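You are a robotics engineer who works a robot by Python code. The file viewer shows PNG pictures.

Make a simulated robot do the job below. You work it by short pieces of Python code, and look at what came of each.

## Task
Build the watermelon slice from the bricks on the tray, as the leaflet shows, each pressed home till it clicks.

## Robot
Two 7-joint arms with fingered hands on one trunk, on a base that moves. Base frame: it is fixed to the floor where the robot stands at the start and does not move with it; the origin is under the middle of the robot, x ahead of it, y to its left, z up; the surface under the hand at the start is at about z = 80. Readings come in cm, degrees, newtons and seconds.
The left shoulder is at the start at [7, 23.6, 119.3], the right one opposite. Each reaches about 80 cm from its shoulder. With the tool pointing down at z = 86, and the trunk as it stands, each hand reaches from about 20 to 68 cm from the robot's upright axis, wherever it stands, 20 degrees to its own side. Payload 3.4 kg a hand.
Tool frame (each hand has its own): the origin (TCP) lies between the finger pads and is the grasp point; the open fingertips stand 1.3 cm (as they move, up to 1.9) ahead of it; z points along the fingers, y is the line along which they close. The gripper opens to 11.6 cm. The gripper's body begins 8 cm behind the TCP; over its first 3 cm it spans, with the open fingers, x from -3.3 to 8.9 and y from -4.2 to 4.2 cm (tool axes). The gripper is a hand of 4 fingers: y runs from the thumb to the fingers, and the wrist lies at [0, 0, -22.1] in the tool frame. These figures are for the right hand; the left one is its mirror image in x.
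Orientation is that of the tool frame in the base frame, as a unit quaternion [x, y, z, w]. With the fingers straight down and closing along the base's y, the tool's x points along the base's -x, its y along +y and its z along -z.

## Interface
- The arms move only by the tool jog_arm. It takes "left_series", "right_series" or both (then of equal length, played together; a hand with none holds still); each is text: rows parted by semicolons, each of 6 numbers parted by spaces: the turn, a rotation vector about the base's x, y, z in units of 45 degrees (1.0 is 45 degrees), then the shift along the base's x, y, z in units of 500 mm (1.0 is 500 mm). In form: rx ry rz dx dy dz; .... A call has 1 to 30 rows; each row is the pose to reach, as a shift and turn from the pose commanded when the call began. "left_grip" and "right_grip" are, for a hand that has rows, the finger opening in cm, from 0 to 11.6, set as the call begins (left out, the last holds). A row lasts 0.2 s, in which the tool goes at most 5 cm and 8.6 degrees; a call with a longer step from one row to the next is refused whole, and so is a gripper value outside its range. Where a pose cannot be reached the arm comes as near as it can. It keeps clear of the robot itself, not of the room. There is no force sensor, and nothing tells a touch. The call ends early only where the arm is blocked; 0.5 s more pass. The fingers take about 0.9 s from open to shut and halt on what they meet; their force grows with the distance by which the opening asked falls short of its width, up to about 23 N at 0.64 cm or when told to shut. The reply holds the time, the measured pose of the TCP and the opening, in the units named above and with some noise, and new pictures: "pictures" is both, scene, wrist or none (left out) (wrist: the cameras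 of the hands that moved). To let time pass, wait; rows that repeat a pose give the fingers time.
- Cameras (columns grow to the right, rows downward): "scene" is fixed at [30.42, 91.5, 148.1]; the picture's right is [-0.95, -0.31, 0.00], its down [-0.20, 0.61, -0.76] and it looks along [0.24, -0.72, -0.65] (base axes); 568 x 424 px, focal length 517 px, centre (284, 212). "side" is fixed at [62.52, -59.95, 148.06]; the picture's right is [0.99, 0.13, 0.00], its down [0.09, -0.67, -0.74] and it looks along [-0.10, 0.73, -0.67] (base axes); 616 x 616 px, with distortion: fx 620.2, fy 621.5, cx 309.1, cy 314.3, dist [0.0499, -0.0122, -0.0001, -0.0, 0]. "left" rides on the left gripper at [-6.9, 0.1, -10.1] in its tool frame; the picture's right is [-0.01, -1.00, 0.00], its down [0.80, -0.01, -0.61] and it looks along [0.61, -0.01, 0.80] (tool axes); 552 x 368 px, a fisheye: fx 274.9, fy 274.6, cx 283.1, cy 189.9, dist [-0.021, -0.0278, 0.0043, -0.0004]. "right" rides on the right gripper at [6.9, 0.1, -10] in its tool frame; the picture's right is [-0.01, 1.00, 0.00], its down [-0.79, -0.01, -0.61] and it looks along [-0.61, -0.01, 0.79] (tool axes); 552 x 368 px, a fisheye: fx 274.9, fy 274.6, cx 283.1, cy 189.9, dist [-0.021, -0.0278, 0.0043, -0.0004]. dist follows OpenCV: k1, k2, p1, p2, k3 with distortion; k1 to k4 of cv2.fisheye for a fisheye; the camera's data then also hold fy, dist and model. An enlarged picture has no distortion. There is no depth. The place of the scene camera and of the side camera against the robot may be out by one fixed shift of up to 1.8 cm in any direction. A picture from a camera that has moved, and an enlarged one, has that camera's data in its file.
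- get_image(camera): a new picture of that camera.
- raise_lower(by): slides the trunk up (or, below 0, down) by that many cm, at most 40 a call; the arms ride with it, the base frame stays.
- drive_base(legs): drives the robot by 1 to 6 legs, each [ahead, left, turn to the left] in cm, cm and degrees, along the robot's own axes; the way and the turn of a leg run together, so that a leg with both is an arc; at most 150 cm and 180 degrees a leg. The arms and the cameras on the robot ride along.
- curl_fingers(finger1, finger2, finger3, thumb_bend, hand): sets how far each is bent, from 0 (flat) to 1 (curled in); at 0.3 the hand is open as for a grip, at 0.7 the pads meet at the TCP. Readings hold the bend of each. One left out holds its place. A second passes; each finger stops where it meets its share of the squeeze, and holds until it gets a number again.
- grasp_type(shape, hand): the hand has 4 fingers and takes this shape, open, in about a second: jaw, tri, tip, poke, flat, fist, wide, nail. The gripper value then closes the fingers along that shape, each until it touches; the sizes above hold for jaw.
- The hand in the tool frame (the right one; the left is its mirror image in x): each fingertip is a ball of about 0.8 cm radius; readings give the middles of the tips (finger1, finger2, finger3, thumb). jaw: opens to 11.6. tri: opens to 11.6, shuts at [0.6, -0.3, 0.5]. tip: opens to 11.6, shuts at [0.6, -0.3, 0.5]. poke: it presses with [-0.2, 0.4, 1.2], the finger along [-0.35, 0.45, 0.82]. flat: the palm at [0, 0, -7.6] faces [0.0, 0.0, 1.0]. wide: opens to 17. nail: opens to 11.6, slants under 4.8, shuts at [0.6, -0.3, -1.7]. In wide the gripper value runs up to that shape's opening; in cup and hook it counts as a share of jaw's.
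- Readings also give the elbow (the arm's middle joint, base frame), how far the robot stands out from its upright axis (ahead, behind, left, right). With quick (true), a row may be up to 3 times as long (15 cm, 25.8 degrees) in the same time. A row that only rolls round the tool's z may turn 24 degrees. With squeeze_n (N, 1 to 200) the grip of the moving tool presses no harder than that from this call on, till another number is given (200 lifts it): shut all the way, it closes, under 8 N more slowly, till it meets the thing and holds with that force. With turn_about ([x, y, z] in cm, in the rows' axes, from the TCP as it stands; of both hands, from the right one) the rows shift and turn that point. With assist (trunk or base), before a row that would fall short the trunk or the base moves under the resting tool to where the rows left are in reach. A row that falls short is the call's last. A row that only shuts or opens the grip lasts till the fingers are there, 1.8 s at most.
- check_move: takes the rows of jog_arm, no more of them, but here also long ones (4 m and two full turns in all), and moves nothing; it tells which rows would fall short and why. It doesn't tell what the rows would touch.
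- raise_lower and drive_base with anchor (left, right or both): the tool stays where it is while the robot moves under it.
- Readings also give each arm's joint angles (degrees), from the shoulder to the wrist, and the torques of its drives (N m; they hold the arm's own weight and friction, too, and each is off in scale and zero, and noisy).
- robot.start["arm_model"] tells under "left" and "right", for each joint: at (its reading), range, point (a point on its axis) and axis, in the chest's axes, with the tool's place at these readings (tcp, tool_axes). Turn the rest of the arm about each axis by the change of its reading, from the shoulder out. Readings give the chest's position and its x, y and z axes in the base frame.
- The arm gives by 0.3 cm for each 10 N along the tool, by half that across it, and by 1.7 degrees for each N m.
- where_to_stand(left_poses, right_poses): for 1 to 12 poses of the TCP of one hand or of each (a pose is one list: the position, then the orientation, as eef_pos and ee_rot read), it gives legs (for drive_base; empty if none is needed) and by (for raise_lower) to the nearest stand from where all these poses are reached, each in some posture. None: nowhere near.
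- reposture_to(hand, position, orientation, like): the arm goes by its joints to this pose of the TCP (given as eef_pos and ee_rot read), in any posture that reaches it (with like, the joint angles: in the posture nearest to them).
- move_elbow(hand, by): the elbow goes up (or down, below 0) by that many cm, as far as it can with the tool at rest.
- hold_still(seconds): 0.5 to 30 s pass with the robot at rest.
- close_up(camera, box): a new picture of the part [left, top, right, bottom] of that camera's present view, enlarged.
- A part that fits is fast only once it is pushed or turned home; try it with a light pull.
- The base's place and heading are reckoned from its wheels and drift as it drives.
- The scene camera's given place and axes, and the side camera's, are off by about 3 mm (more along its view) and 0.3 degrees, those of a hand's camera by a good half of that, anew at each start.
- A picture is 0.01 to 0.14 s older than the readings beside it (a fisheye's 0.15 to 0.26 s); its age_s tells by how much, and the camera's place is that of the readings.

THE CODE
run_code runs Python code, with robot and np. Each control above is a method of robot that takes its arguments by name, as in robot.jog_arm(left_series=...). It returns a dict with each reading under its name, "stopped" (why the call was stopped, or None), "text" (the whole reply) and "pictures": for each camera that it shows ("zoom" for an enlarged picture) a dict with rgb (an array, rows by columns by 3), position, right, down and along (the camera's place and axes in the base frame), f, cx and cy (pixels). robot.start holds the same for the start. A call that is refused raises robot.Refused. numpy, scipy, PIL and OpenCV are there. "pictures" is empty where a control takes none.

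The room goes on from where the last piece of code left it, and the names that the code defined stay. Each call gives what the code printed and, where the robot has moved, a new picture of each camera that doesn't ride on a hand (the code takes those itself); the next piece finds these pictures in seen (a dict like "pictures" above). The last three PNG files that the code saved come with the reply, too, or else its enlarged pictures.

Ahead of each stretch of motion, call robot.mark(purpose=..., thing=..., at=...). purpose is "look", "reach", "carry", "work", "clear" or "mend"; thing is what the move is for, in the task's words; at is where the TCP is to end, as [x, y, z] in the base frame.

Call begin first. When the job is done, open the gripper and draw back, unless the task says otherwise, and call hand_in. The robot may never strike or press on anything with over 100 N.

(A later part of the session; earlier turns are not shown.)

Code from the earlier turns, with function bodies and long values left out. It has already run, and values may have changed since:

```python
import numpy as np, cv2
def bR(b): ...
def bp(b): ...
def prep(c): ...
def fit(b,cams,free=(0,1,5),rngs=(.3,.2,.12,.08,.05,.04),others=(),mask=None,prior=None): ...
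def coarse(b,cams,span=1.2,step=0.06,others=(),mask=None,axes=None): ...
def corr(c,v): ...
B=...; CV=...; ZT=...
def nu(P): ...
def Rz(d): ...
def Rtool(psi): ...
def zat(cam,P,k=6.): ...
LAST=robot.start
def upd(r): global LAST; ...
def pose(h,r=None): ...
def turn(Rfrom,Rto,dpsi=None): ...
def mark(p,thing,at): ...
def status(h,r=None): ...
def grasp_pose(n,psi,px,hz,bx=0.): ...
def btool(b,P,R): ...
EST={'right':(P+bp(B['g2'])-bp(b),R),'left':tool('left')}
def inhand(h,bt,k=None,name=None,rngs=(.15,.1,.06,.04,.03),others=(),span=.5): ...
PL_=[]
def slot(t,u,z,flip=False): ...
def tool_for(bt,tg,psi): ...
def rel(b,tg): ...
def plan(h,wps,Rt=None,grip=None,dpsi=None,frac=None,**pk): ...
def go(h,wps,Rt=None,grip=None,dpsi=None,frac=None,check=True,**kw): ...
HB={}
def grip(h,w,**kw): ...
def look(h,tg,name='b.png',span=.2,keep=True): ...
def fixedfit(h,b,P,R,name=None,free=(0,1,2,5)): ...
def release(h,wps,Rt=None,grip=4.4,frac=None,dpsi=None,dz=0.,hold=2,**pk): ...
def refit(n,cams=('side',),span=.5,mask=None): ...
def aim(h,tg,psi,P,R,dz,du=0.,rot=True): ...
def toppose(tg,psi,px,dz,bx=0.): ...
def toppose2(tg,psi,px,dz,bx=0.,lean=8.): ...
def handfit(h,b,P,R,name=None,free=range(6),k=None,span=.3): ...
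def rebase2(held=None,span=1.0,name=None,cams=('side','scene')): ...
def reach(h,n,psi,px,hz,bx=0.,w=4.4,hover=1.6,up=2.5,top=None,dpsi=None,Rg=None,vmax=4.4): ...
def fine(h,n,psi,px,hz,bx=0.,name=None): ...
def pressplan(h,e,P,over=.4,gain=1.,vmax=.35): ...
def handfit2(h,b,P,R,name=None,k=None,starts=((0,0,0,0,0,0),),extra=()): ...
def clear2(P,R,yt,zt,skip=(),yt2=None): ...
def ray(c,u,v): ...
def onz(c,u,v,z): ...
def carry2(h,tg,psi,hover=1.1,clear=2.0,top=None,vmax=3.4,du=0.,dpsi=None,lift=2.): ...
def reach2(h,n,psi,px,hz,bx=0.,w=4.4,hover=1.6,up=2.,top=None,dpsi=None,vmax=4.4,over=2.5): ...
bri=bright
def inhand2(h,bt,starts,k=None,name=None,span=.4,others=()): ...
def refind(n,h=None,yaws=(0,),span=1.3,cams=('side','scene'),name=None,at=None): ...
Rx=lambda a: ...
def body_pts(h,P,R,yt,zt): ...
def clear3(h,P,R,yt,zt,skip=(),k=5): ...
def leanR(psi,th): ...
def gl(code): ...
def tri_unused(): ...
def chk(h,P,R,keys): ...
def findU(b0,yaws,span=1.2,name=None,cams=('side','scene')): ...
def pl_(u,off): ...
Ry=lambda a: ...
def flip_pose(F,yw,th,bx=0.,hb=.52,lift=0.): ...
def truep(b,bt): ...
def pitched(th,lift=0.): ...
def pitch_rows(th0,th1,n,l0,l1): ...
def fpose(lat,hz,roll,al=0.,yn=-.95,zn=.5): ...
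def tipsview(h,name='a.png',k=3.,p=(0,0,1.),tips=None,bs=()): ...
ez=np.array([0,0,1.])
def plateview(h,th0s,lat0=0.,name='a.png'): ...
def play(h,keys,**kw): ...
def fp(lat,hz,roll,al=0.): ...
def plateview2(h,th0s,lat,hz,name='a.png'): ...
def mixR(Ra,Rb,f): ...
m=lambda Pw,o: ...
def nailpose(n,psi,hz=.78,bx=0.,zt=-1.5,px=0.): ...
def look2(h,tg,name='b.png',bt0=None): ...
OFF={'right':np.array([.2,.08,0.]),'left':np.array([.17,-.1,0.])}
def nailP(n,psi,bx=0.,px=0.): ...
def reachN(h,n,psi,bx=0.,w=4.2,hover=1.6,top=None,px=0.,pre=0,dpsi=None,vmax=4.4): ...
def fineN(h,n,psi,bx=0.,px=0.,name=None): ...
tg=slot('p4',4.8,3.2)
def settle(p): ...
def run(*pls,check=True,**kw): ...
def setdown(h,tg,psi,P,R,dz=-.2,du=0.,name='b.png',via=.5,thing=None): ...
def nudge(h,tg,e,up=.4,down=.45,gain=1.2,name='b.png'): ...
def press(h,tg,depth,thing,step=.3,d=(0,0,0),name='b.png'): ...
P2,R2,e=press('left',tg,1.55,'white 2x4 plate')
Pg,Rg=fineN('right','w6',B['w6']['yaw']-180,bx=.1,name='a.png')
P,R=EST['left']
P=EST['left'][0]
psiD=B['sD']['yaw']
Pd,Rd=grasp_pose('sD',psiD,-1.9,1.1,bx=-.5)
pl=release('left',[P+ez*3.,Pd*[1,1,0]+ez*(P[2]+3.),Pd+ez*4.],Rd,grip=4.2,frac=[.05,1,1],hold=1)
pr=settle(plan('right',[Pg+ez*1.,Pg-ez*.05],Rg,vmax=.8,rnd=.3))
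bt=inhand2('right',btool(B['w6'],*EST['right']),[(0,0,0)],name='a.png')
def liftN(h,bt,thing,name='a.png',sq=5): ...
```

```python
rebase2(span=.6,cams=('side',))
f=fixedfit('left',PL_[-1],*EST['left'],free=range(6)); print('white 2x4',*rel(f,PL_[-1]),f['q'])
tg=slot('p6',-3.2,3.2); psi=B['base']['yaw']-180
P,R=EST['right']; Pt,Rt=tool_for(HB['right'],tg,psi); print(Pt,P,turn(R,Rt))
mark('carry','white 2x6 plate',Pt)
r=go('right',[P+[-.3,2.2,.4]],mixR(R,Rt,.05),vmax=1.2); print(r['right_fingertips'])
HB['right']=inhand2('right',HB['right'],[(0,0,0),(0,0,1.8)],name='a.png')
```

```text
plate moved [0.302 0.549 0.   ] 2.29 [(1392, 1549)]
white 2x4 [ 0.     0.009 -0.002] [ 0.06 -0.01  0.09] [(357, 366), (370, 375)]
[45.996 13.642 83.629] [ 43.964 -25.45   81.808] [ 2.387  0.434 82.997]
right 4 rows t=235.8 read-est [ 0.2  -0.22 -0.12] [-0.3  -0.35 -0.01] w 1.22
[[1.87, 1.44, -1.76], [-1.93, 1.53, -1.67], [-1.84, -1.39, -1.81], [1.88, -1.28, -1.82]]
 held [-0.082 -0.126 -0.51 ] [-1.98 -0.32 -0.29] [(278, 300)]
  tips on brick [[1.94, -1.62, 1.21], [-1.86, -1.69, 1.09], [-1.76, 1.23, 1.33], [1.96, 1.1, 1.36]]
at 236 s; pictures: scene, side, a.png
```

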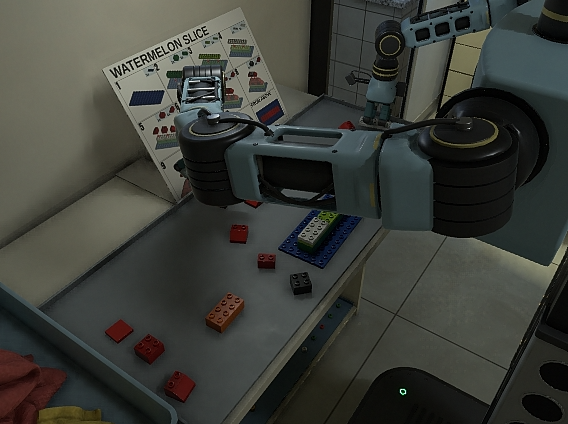

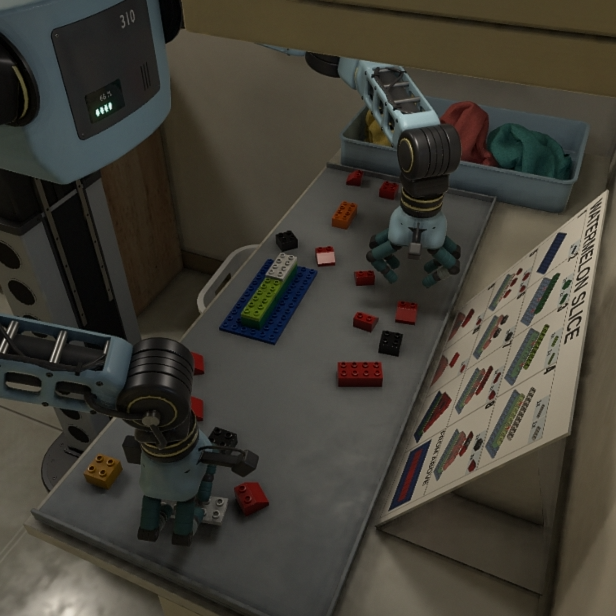

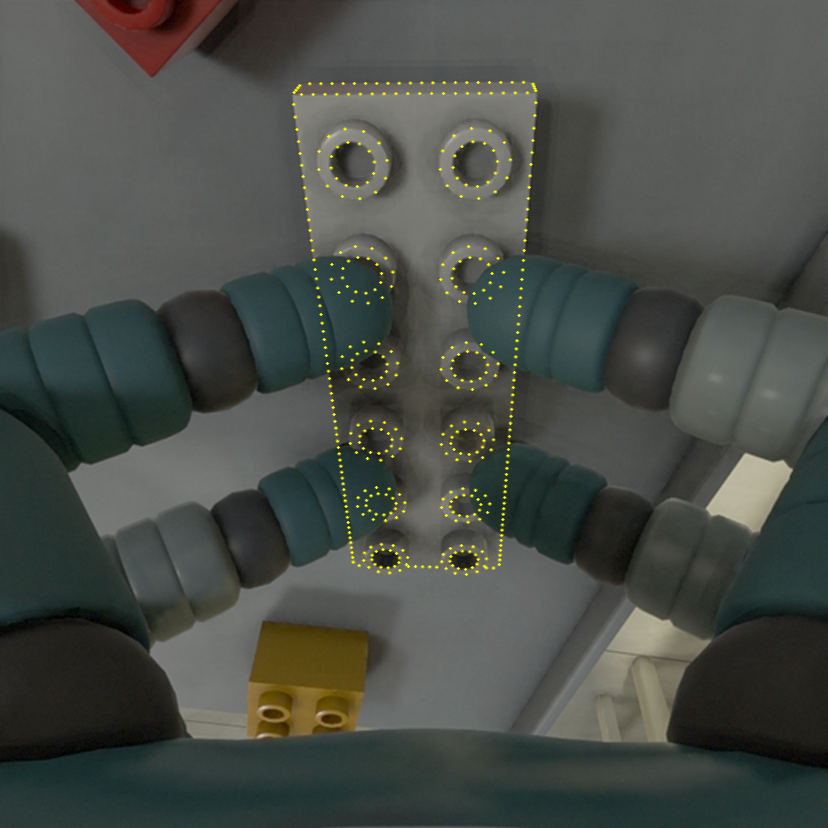

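```python
P,R=EST['right']; Pt,Rt=tool_for(HB['right'],tg,psi); Rb=bR(B['base']); Pt=Pt+Rb@[-.08,0,0]
hov=.8; zt=Pt[2]+hov+.35
a=P+[0,1.5,0]; a[2]=zt-.6; b_=Pt.copy(); b_[2]=zt
mark('carry','white 2x6 plate',Pt)
r=run(settle(plan('right',[a,b_,Pt+ez*hov],Rt,frac=[.05,1,1],vmax=3.6,rnd=1.5,wmax=7.5))); print(r['right_fingertips'])
HB['right']=inhand2('right',HB['right'],[(0,0,0)],span=.3)
P,R,e=look('right',tg); OFF['right']=pose('right')[0]-P; print(OFF)
```

```text
right 14 rows t=239.3 read-est [ 0.1  -0.16 -0.09] [0.36 0.06 0.21] w 1.21
[[1.9, 1.38, -1.92], [-1.93, 1.53, -1.67], [-1.84, -1.39, -1.81], [1.88, -1.28, -1.82]]
 held [-0.066 -0.129 -0.521] [-1.64 -0.25 -0.53] [(275, 298)]
  tips on brick [[1.95, -1.57, 1.36], [-1.88, -1.67, 1.09], [-1.77, 1.24, 1.32], [1.95, 1.1, 1.34]]
 held [-0.067 -0.128 -0.525] [-1.75 -0.25 -0.53] [(277, 299)]
 seen-est [-0.046 -0.154 -0.068] [0.39 0.25 0.1 ] (603, 618, 0.35)
 off slot [-0.229  0.008  0.748] [ 0.56 -0.41  0.33]
{'right': array([ 0.147, -0.008, -0.017]), 'left': array([ 0.206,  0.103, -0.054])}
at 239 s; pictures: scene, side, b.png
```

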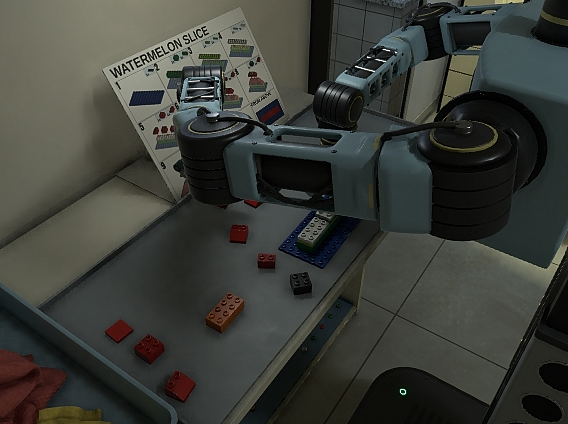

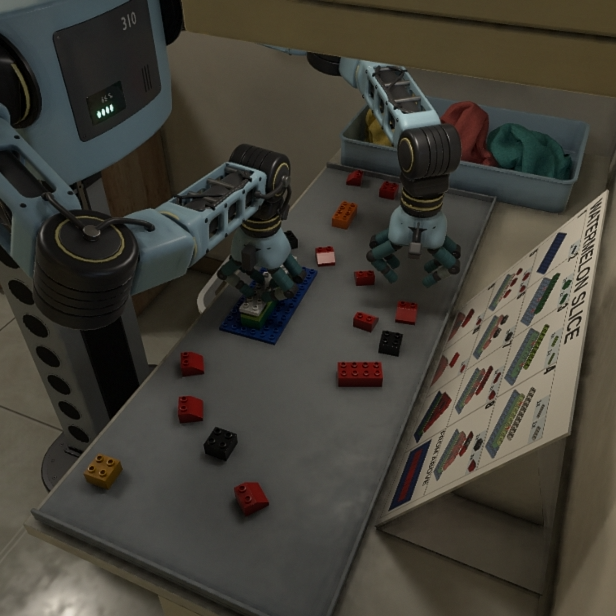

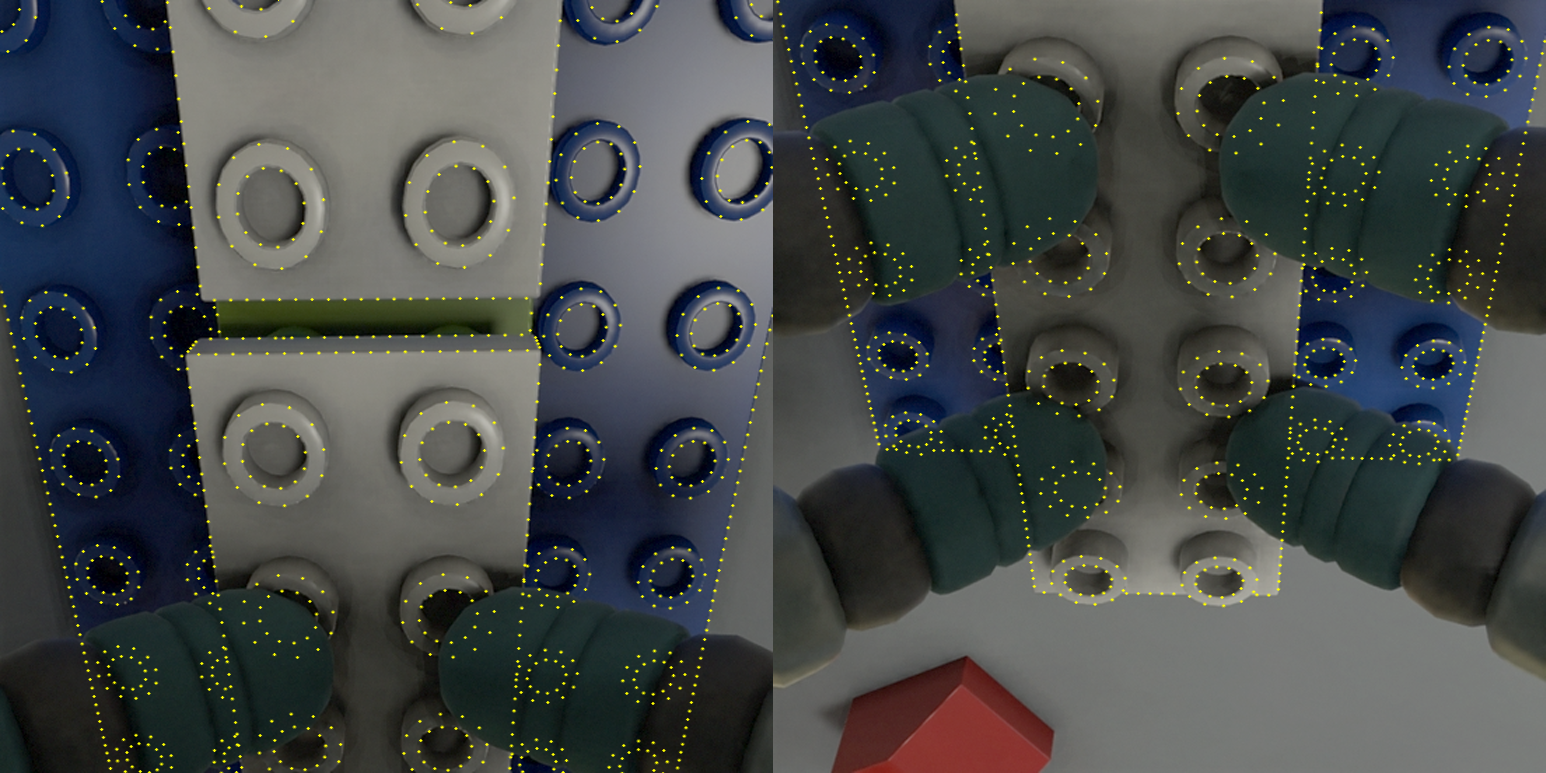

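```python
def trim(h,tg,psi,P,R,dz=.52,du=0.,dn=0.,name='b.png'):
    EST[h]=(P,EST[h][1]); Pa,Ra=aim(h,tg,psi,P,R,dz,du=du); Pa=Pa+bR(B['base'])@[0,dn,0]; n=max(2,int(np.ceil(np.linalg.norm(Pa-P)/.5)))
    play(h,[(P+(Pa-P)*k/n,Ra) for k in list(range(1,n+1))+[n]])
    P,R,e=look(h,tg,name=name); OFF[h]=pose(h)[0]-P; return P,R,e
P,R,e=trim('right',tg,psi,P,R,du=-.06)
```

```text
held [-0.066 -0.131 -0.521] [-1.53 -0.25 -0.53] [(279, 298)]
 seen-est [ 0.006 -0.175  0.016] [ 0.14 -0.06 -0.06] (590, 604, 0.33)
 off slot [-0.225 -0.039  0.532] [-0.13  0.18 -0.16]
at 240 s; pictures: scene, side, b.png
```

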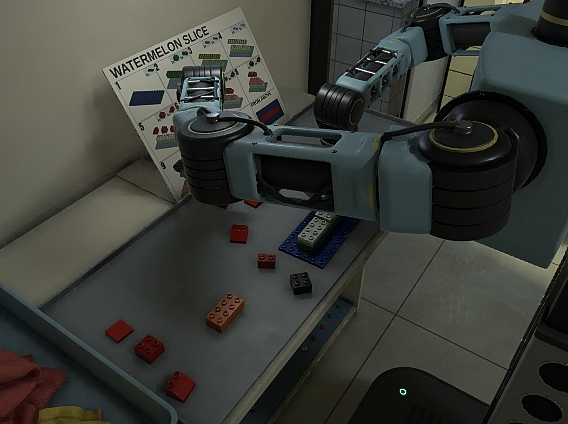

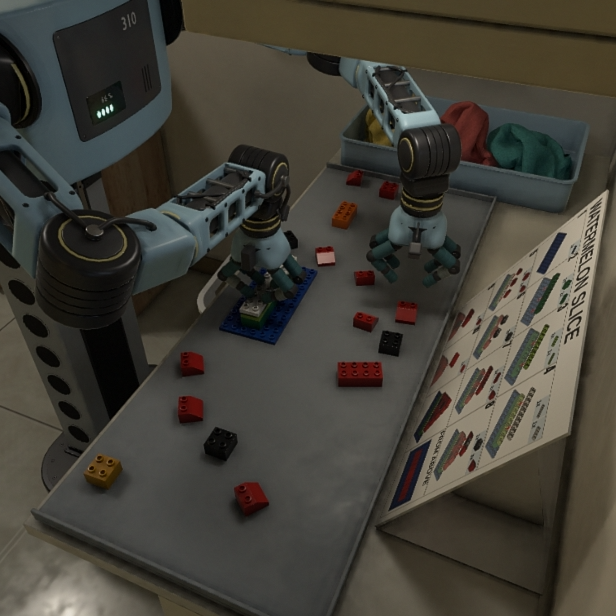

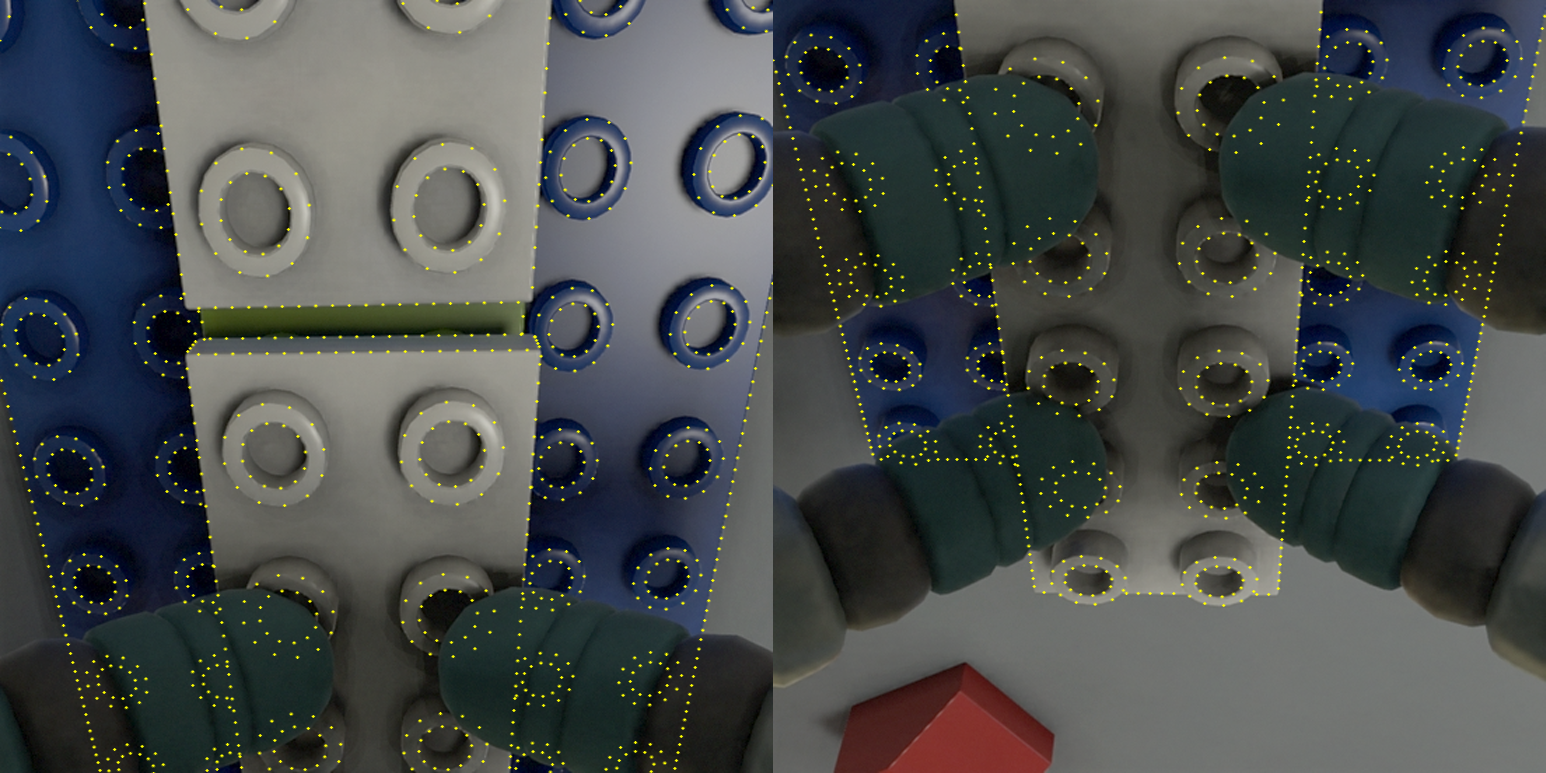

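```python
R=EST['right'][1]; EST['right']=(P,R); d=Rb@np.array([.22,.03,0])
mark('carry','white 2x6 plate',P+d-ez*.55)
r=play('right',[(P+d,R),(P+d,R),(P+d-ez*.2,R),(P+d-ez*.4,R),(P+d-ez*.55,R)])
P2,R2,e=look2('right',tg)
```

```text
seen-est [-0.019 -0.077  0.049] [ 0.24 -0.15  0.02] (557, 570, 0.33)
 off slot [ 0.018 -0.008  0.358] [ 0.08 -0.05 -0.  ] [(251, 278)] load 0.35 read-seen [ 0.25  0.15 -0.1 ]
at 241 s; pictures: scene, side, b.png
```

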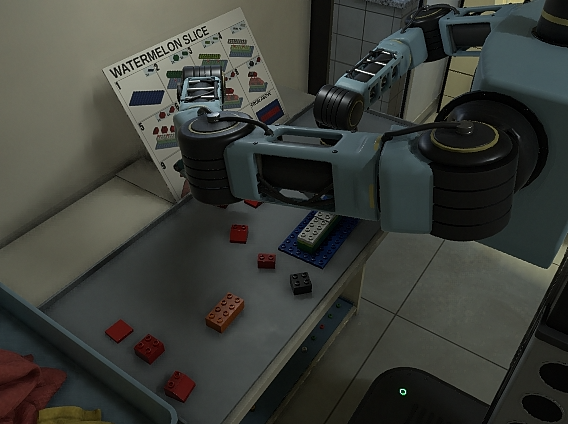

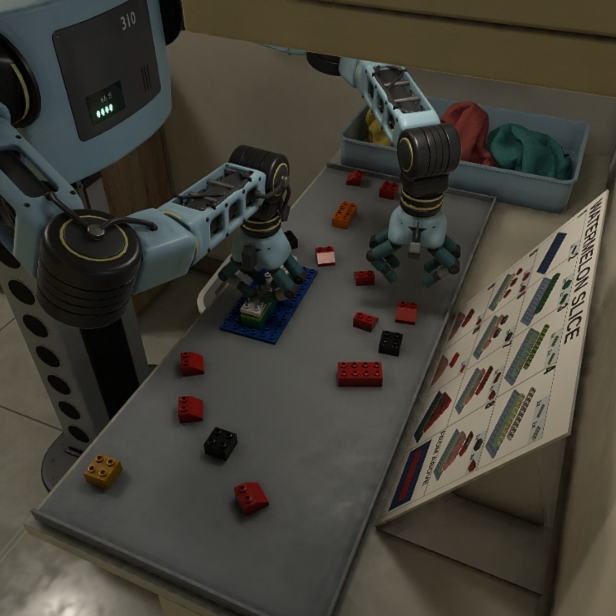

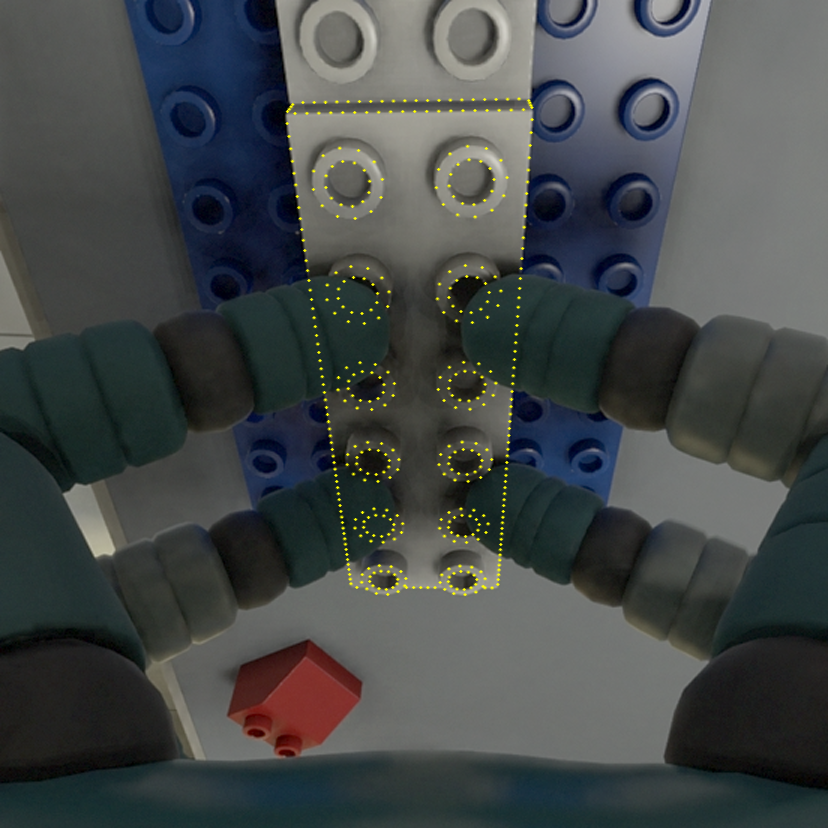

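```python
P2,R2,e=press('right',tg,1.25,'white 2x6 plate')
```

```text
tq [0.32, -0.25, -3.18, -1.65, -0.32, 1.48, 0.13] [[1.91, 1.33, -2.03], [-1.92, 1.45, -1.9], [-1.89, -1.35, -2.03], [1.84, -1.32, -1.99]]
 seen-est [ 0.094  0.053 -0.042] [ 0.34 -0.34 -0.01] (541, 557, 0.34)
 off slot [ 0.015 -0.005  0.021] [ 0.36 -0.03  0.02] [(246, 268)] load 1.12 read-seen [ 0.14  0.02 -0.  ]
at 242 s; pictures: scene, side, b.png
```

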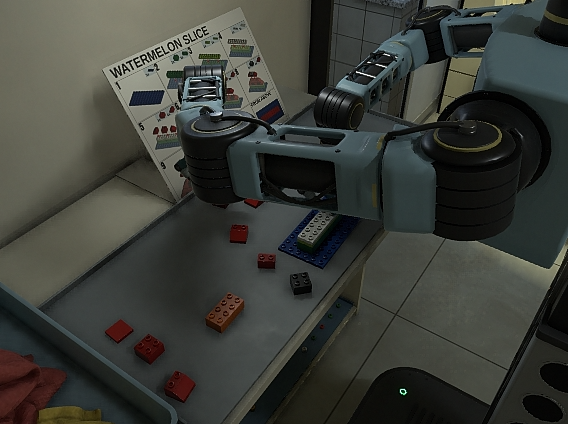

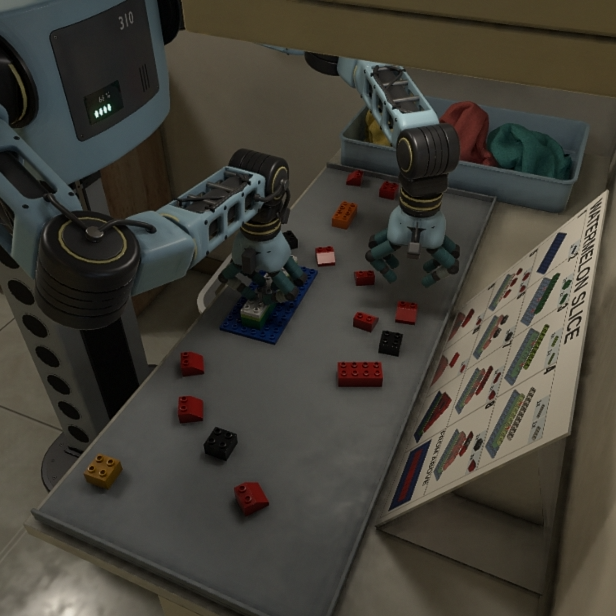

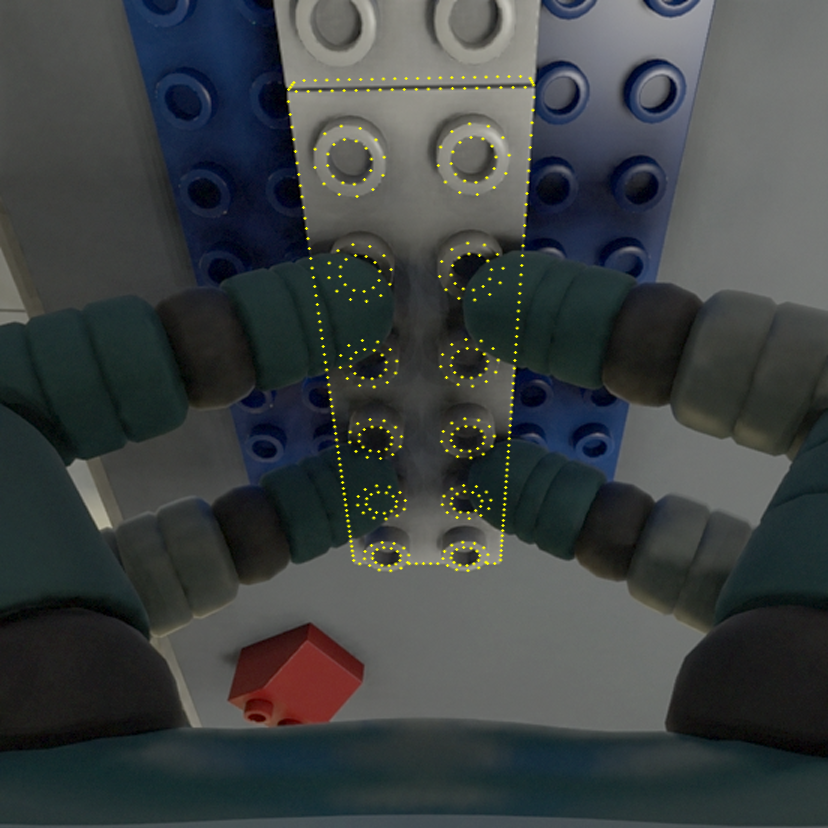

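```python
PL_.append(dict(tg)); del B['w6']
def gp(n,psi,hz=1.12,bx=None,side=None):
    """one pair on the brick, the idle pair downhill (slopes) or on the given side"""
    b=B[n]; R=Rtool(psi)
    if b['t']=='slope': px=-1.9*np.sign(R[:,0]@bR(b)[:,0]); bx=-.35 if bx is None else bx
    else: px=side; bx=bx or 0.
    return grasp_pose(n,psi,px,hz,bx)+(px,)
for h,n,ps in[('left','sD',0),('right','sA',-180),('right','sE',-180),('left','sG',0),('left','sF',-180),('right','sB',0),('right','sC',-180),('left','sH',-360),('left','sH',-180)]:
    Pg,Rg,px=gp(n,B[n]['yaw']+ps); print(h,n,round(B[n]['yaw']+ps),px,clear3(h,Pg,Rg,2.8,.5,skip=(n,),k=3))
for h,n in[('left','r2'),('right','k1'),('left','k3'),('left','k2')]:
    for k in(0,-90,-180,-270):
        for px in(1.9,-1.9):
            Pg,Rg,_=gp(n,B[n]['yaw']+k,side=px); print(h,n,round(B[n]['yaw']+k),px,clear3(h,Pg,Rg,2.8,.5,skip=(n,),k=2))
```

```text
left sD -95 1.9 [('sE', (0.36, 'f')), ('k2', (1.52, 'f')), ('rimB', (1.63, 'f'))]
right sA -162 -1.9 [('sB', (2.07, 'f')), ('tray', (2.47, 'f')), ('base', (3.14, 'f'))]
right sE -110 -1.9 [('sD', (-0.36, 'f')), ('k2', (0.93, 'f')), ('tray', (2.47, 'f'))]
left sG -73 1.9 [('base', (-0.7, 'f')), ('wall', (-0.2, 'f')), ('sF', (0.6, 'f'))]
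left sF -77 -1.9 [('sG', (0.58, 'f')), ('tray', (2.47, 'f')), ('base', (3.55, 'f'))]
right sB 15 1.9 [('k1', (-0.13, 'f')), ('sA', (2.05, 'f')), ('tray', (2.47, 'f'))]
right sC -144 -1.9 [('k1', (1.89, 'f')), ('tray', (2.47, 'f')), ('rimB', (7.62, 'f'))]
left sH -186 1.9 [('bin', (-1.15, 'f')), ('rimL', (-0.09, 'f')), ('tray', (2.47, 'f'))]
left sH -6 -1.9 [('bin', (-1.15, 'f')), ('rimL', (-0.09, 'f')), ('tray', (2.47, 'f'))]
left r2 -16 1.9 [('bin', (0.2, 'f')), ('ti', (1.09, 'f'))]
left r2 -16 -1.9 [('bin', (0.16, 'f')), ('rimL', (1.56, 'f'))]
left r2 -106 1.9 [('ti', (1.55, 'f')), ('sH', (1.71, 'f'))]
left r2 -106 -1.9 [('rimL', (1.01, 'f')), ('ti', (1.55, 'f'))]
left r2 -196 1.9 [('bin', (0.16, 'f')), ('rimL', (1.56, 'f'))]
left r2 -196 -1.9 [('bin', (0.2, 'f')), ('ti', (1.09, 'f'))]
left r2 -286 1.9 [('rimL', (1.01, 'f')), ('ti', (1.55, 'f'))]
left r2 -286 -1.9 [('ti', (1.55, 'f')), ('sH', (1.71, 'f'))]
right k1 -15 1.9 [('sC', (1.21, 'f')), ('tray', (2.47, 'f'))]
right k1 -15 -1.9 [('sB', (-0.17, 'f')), ('tray', (2.47, 'f'))]
right k1 -105 1.9 [('sC', (1.16, 'f')), ('sB', (2.01, 'f'))]
right k1 -105 -1.9 [('sB', (0.37, 'f')), ('tray', (2.47, 'f'))]
right k1 -195 1.9 [('sB', (-0.17, 'f')), ('tray', (2.47, 'f'))]
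right k1 -195 -1.9 [('sC', (1.21, 'f')), ('tray', (2.47, 'f'))]
right k1 -285 1.9 [('sB', (0.37, 'f')), ('tray', (2.47, 'f'))]
right k1 -285 -1.9 [('sC', (1.16, 'f')), ('sB', (2.01, 'f'))]
left k3 32 1.9 [('sG', (0.68, 'f')), ('tray', (2.47, 'f'))]
left k3 32 -1.9 [('base', (0.27, 'f')), ('wall', (0.5, 'f'))]
left k3 -58 1.9 [('base', (0.27, 'f')), ('sG', (0.62, 'f'))]
left k3 -58 -1.9 [('tray', (2.47, 'f')), ('base', (2.87, 'f'))]
left k3 -148 1.9 [('base', (0.27, 'f')), ('wall', (0.5, 'f'))]
left k3 -148 -1.9 [('sG', (0.68, 'f')), ('tray', (2.47, 'f'))]
left k3 -238 1.9 [('tray', (2.47, 'f')), ('base', (2.87, 'f'))]
left k3 -238 -1.9 [('base', (0.27, 'f')), ('sG', (0.62, 'f'))]
left k2 -8 1.9 [('r4', (0.67, 'f')), ('sD', (1.13, 'f'))]
left k2 -8 -1.9 [('sE', (-0.8, 'f')), ('r4', (0.67, 'f'))]
left k2 -98 1.9 [('r4', (1.04, 'f')), ('sE', (1.71, 'f'))]
left k2 -98 -1.9 [('sE', (-0.8, 'f')), ('sD', (1.39, 'f'))]
left k2 -188 1.9 [('sE', (-0.8, 'f')), ('r4', (0.67, 'f'))]
left k2 -188 -1.9 [('r4', (0.67, 'f')), ('sD', (1.13, 'f'))]
left k2 -278 1.9 [('sE', (-0.8, 'f')), ('sD', (1.39, 'f'))]
left k2 -278 -1.9 [('r4', (1.04, 'f')), ('sE', (1.71, 'f'))]
at 242 s; pictures: none, as the robot has not moved
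```

```python
P,R=EST['right']; mark('clear','white 2x6 plate',P+ez*1.2)
r=play('right',[(P+ez*.65,R),(P+ez*1.2,R)])
EST['right']=(P2+ez*.08,R); P=EST['right'][0]
PD,RD,pxD=gp('sD',B['sD']['yaw']); PA,RA,pxA=gp('sA',B['sA']['yaw']-180)
mark('reach','red slope',PD)
r=upd(robot.grasp_type(shape='jaw',hand='left'))
pr=release('right',[P+ez*3.2,PA*[1,1,0]+ez*(P[2]+3.2),PA+ez*4.],RA,grip=2.6,frac=[.05,1,1],hold=0)
pl=settle(plan('left',[PD+ez*3.2,PD+ez*1.7],RD,grip=4.1,vmax=2.))
r=run(pl,pr,squeeze_n=200); status('left')
rebase2(span=.6,cams=('side',))
f=fixedfit('right',PL_[-1],*EST['right'],free=range(6)); print('white 2x6',*rel(f,PL_[-1]),f['q'])
bt,z=inhand('left',btool(B['sD'],*EST['left']),name='a.png')
```

```text
left 9 rows t=246.7 read-est [ 0.16  0.06 -0.22] [-0.08  0.08  0.15] w 3.99
right 9 rows t=246.7 read-est [ 0.28 -0.08 -0.16] [ 0.04 -0.23  0.24] w 2.57
left t 246.7 P [69.02 13.92 84.06] psi -94.46 tilt [-0.08  0.08] w 3.99 q [77.2, 5.2, -93.1, 50.9, 82.7, -78.6, 58.5] 
   tq [14.84, -0.43, 4.81, 0.72, 0.02, 0.01, 0.01] tips [[-1.95, 2.88, 0.43], [1.9, 2.81, 0.53], [1.91, -2.85, 0.51], [-1.81, -2.73, 0.51]]
 plate moved [-0.641  0.006  0.   ] -0.04 [(227, 1448)]
white 2x6 [ 0.025  0.011 -0.003] [-1.43  0.31 -0.48] [(112, 530), (99, 485)]
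 held [1.411 0.019 3.236] [0.05 0.15 0.3 ] [(165, 176)]
at 247 s; pictures: scene, side, a.png
```

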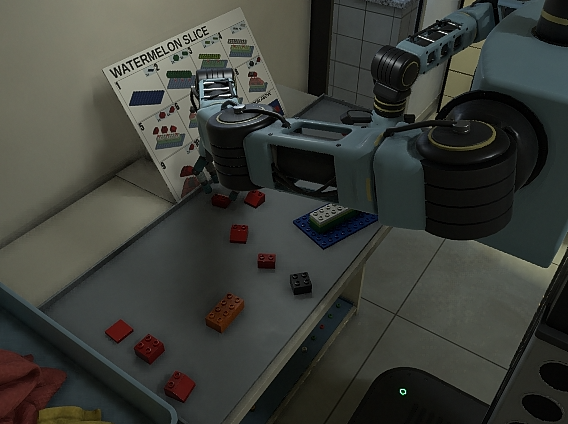

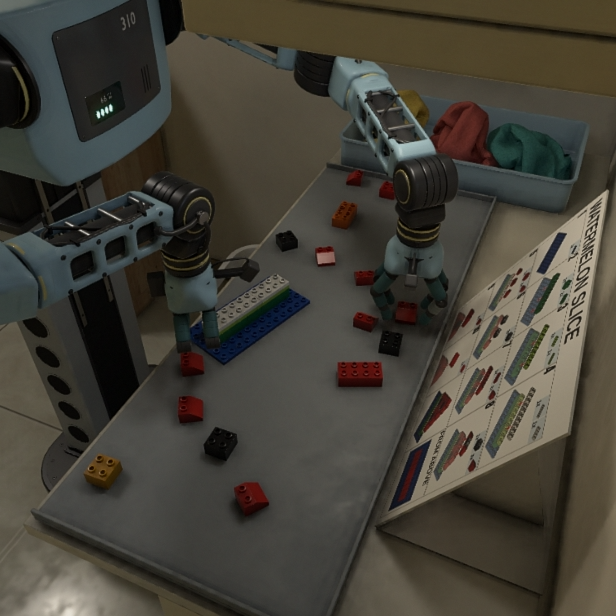

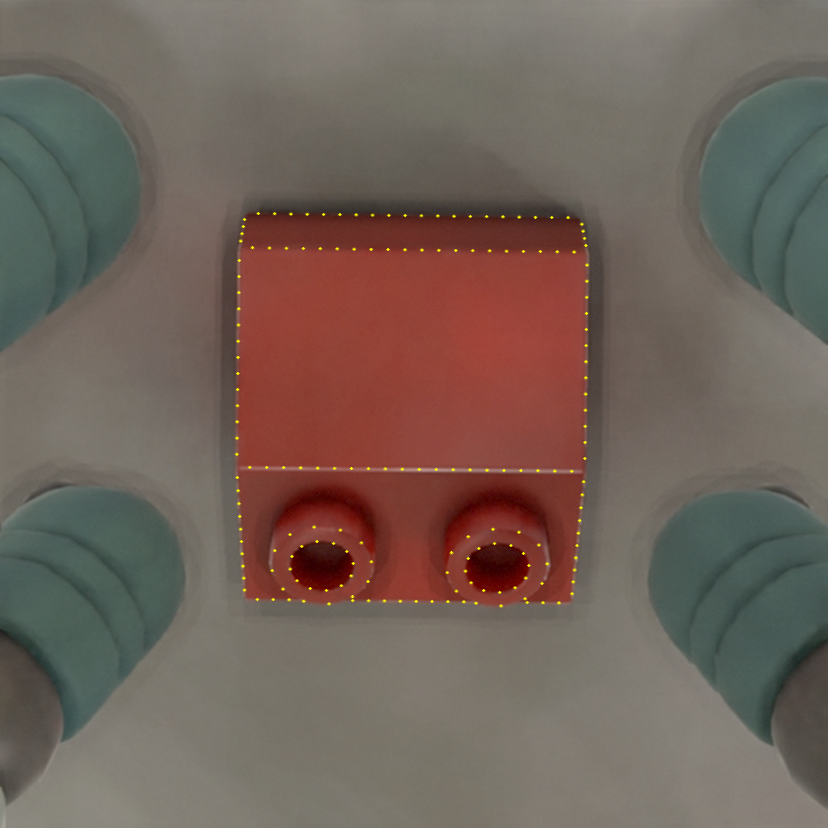

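```python
def movebase(x,y,yaw):
    old=dict(B['base']); dR=Rz(yaw-old['yaw']); c=np.array([x,y,old['z']])
    for b in PL_:
        p=c+dR@(bp(b)-bp(old)); b.update(x=p[0],y=p[1],yaw=b['yaw']+yaw-old['yaw'])
    B['base'].update(x=x,y=y,yaw=yaw)
z=zat('side',np.array([45,12.,82]),4); bri(z,1.8,1200).save('a.png')
z2=zat('scene',np.array([45,12.,82]),4); bri(z2,2.2,1200).save('b.png')
```

```text
at 247 s; pictures: a.png, b.png
```

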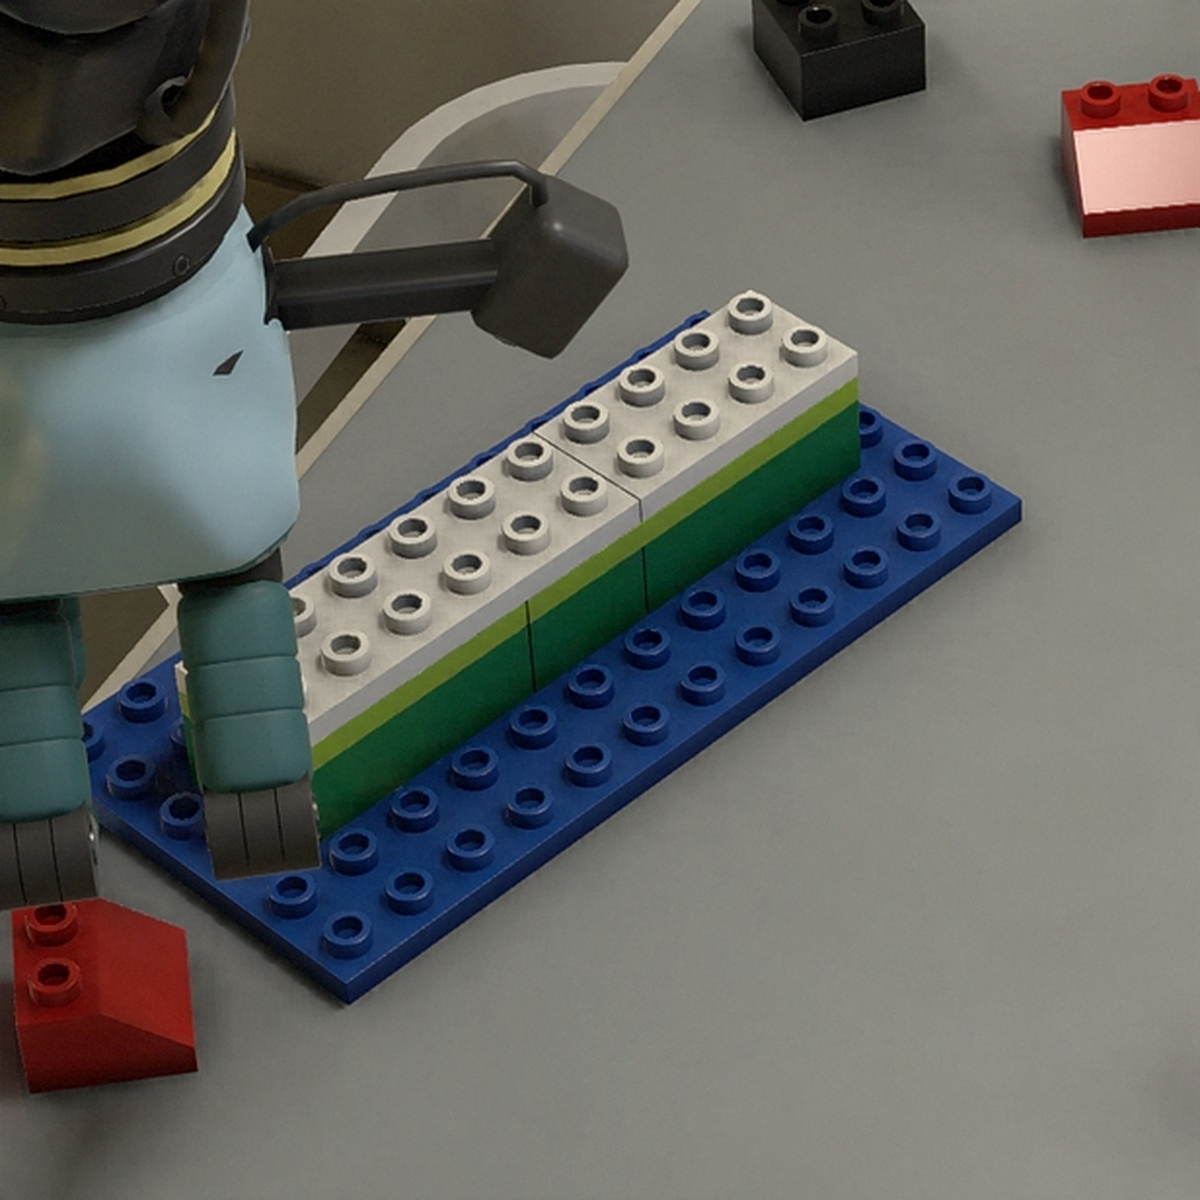

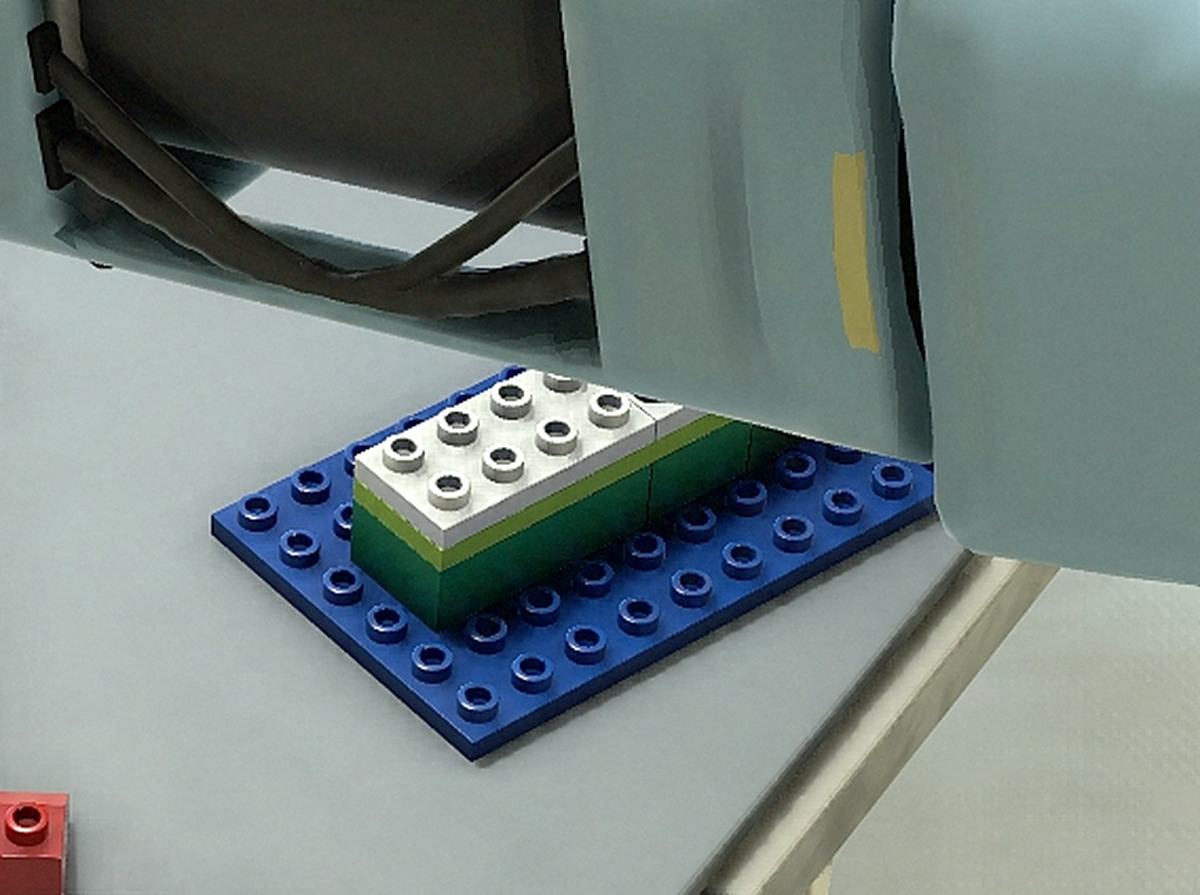

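```python
s=616/1200
c1=onz(z,350*s,980*s,ZT+.6); c2=onz(z,1022*s,500*s,ZT+.6); print(c1,c2,np.linalg.norm(c2-c1))
yaw=np.degrees(np.arctan2(*(c2-c1)[[1,0]])); cc=(c1+c2)/2+Rz(yaw)@[0,4.771,0]; print(cc,yaw)
movebase(cc[0],cc[1],yaw); rebase2(span=.4,cams=('side',),name='a.png'); print(B['base'])
for sx in(1,-1):
    for sy in(1,-1): print(nu(bp(B['base'])+bR(B['base'])@[sx*9.571,sy*4.771,0]).round(2))
print('front edge',nu(onz(z,90*s,705*s,ZT)),nu(onz(z,690*s,0,ZT)))
for b in PL_[-2:]:
    f=fixedfit('right',b,*EST['right'],free=range(6)); print(b['t'],*rel(f,b),f['q'])
for n in('sA','sB','sG','k3'): refind(n,span=.4,cams=('side',))
print(ROBOT0 if 'ROBOT0' in globals() else '')
```

```text
[42.286  1.208 81.558] [53.168 16.785 81.558] 19.00203729097752
[43.816 11.729 81.558] 55.06296719028272
 plate moved [-0.067 -0.01   0.   ] 0.14 [(875, 948)]
{'t': 'base', 'x': np.float64(43.78630175846811), 'y': np.float64(11.667529750009185), 'yaw': np.float64(55.198292490671626), 'z': np.float64(80.95826827239769)}
[37.71 33.59 80.96]
[46.71 30.44 80.96]
[31.39 15.52 80.96]
[40.4  12.37 80.96]
front edge [31.45  17.682 80.958] [31.789 44.95  80.958]
p4 [ 0.004  0.009 -0.006] [ 0.15 -0.    0.11] [(331, 339), (339, 363)]
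p6 [ 0.006  0.019 -0.001] [0.33 0.05 0.05] [(358, 363), (56, 481)]
sA moved [-0.   -0.01  0.  ] 0.1 [(113, 121)]
sB moved [ 0. -0.  0.] 0.0 [(186, 211)]
sG moved [ 0.01 -0.02  0.  ] 0.1 [(200, 203)]
k3 moved [ 0.01 -0.01  0.  ] -0.2 [(216, 240)]
at 247 s; pictures: a.png
```

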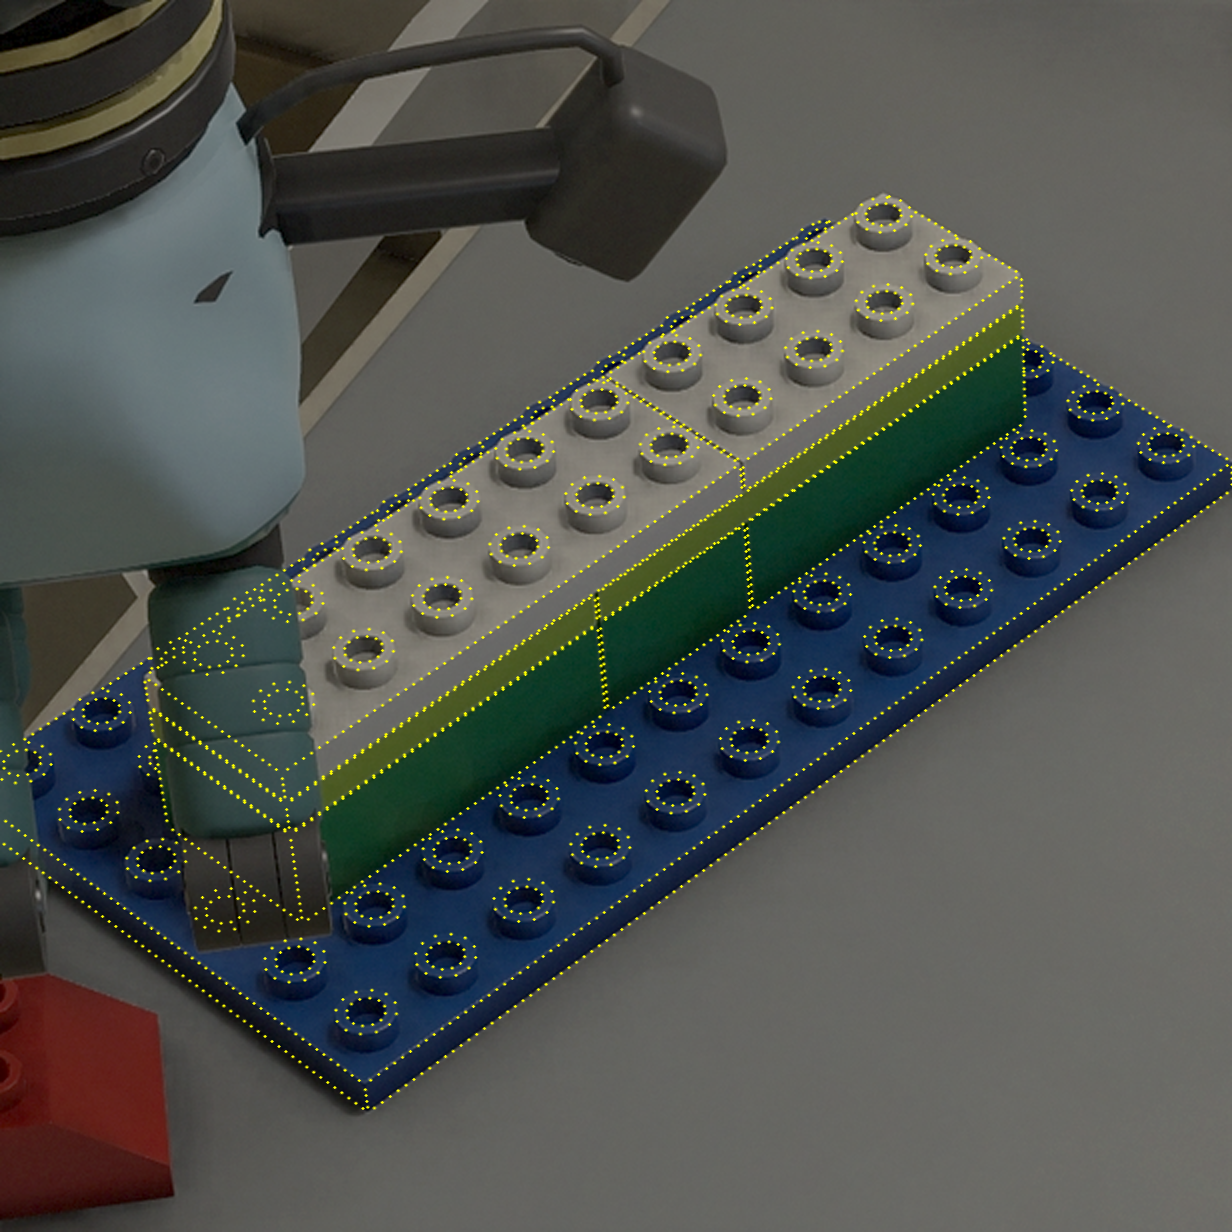

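```python
c0=corr(robot.start['pictures']['side'],CV['side']) if 'rgb' in robot.start['pictures']['side'] else None
try:
    prep(c0); b0=dict(t='base',x=47.1,y=16.3,z=ZT,yaw=74.4); b0=fit(coarse(b0,[c0],span=1.5,step=.15),[c0],free=(0,1,5),rngs=(.5,.4,.3,.2)); print(b0)
except Exception as ex: print('ERR',ex)
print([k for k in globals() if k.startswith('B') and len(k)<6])
test=dict(B['base']); keepB=dict(B['base'])
movebase(46.6,14.3,74.4)
for h,n,ps in[('right','sA',-180),('left','sG',0),('right','sE',-180)]:
    Pg,Rg,px=gp(n,B[n]['yaw']+ps); print(h,n,px,clear3(h,Pg,Rg,2.8,.5,skip=(n,),k=3))
movebase(keepB['x'],keepB['y'],keepB['yaw'])
```

```text
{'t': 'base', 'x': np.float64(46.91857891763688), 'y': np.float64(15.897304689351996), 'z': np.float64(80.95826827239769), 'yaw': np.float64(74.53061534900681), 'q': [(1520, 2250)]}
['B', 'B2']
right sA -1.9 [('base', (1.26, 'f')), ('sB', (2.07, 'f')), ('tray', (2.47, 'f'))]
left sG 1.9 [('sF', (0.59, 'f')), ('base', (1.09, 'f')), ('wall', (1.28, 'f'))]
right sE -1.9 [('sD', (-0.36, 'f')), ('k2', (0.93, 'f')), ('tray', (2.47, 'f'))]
at 247 s; pictures: none, as the robot has not moved
```

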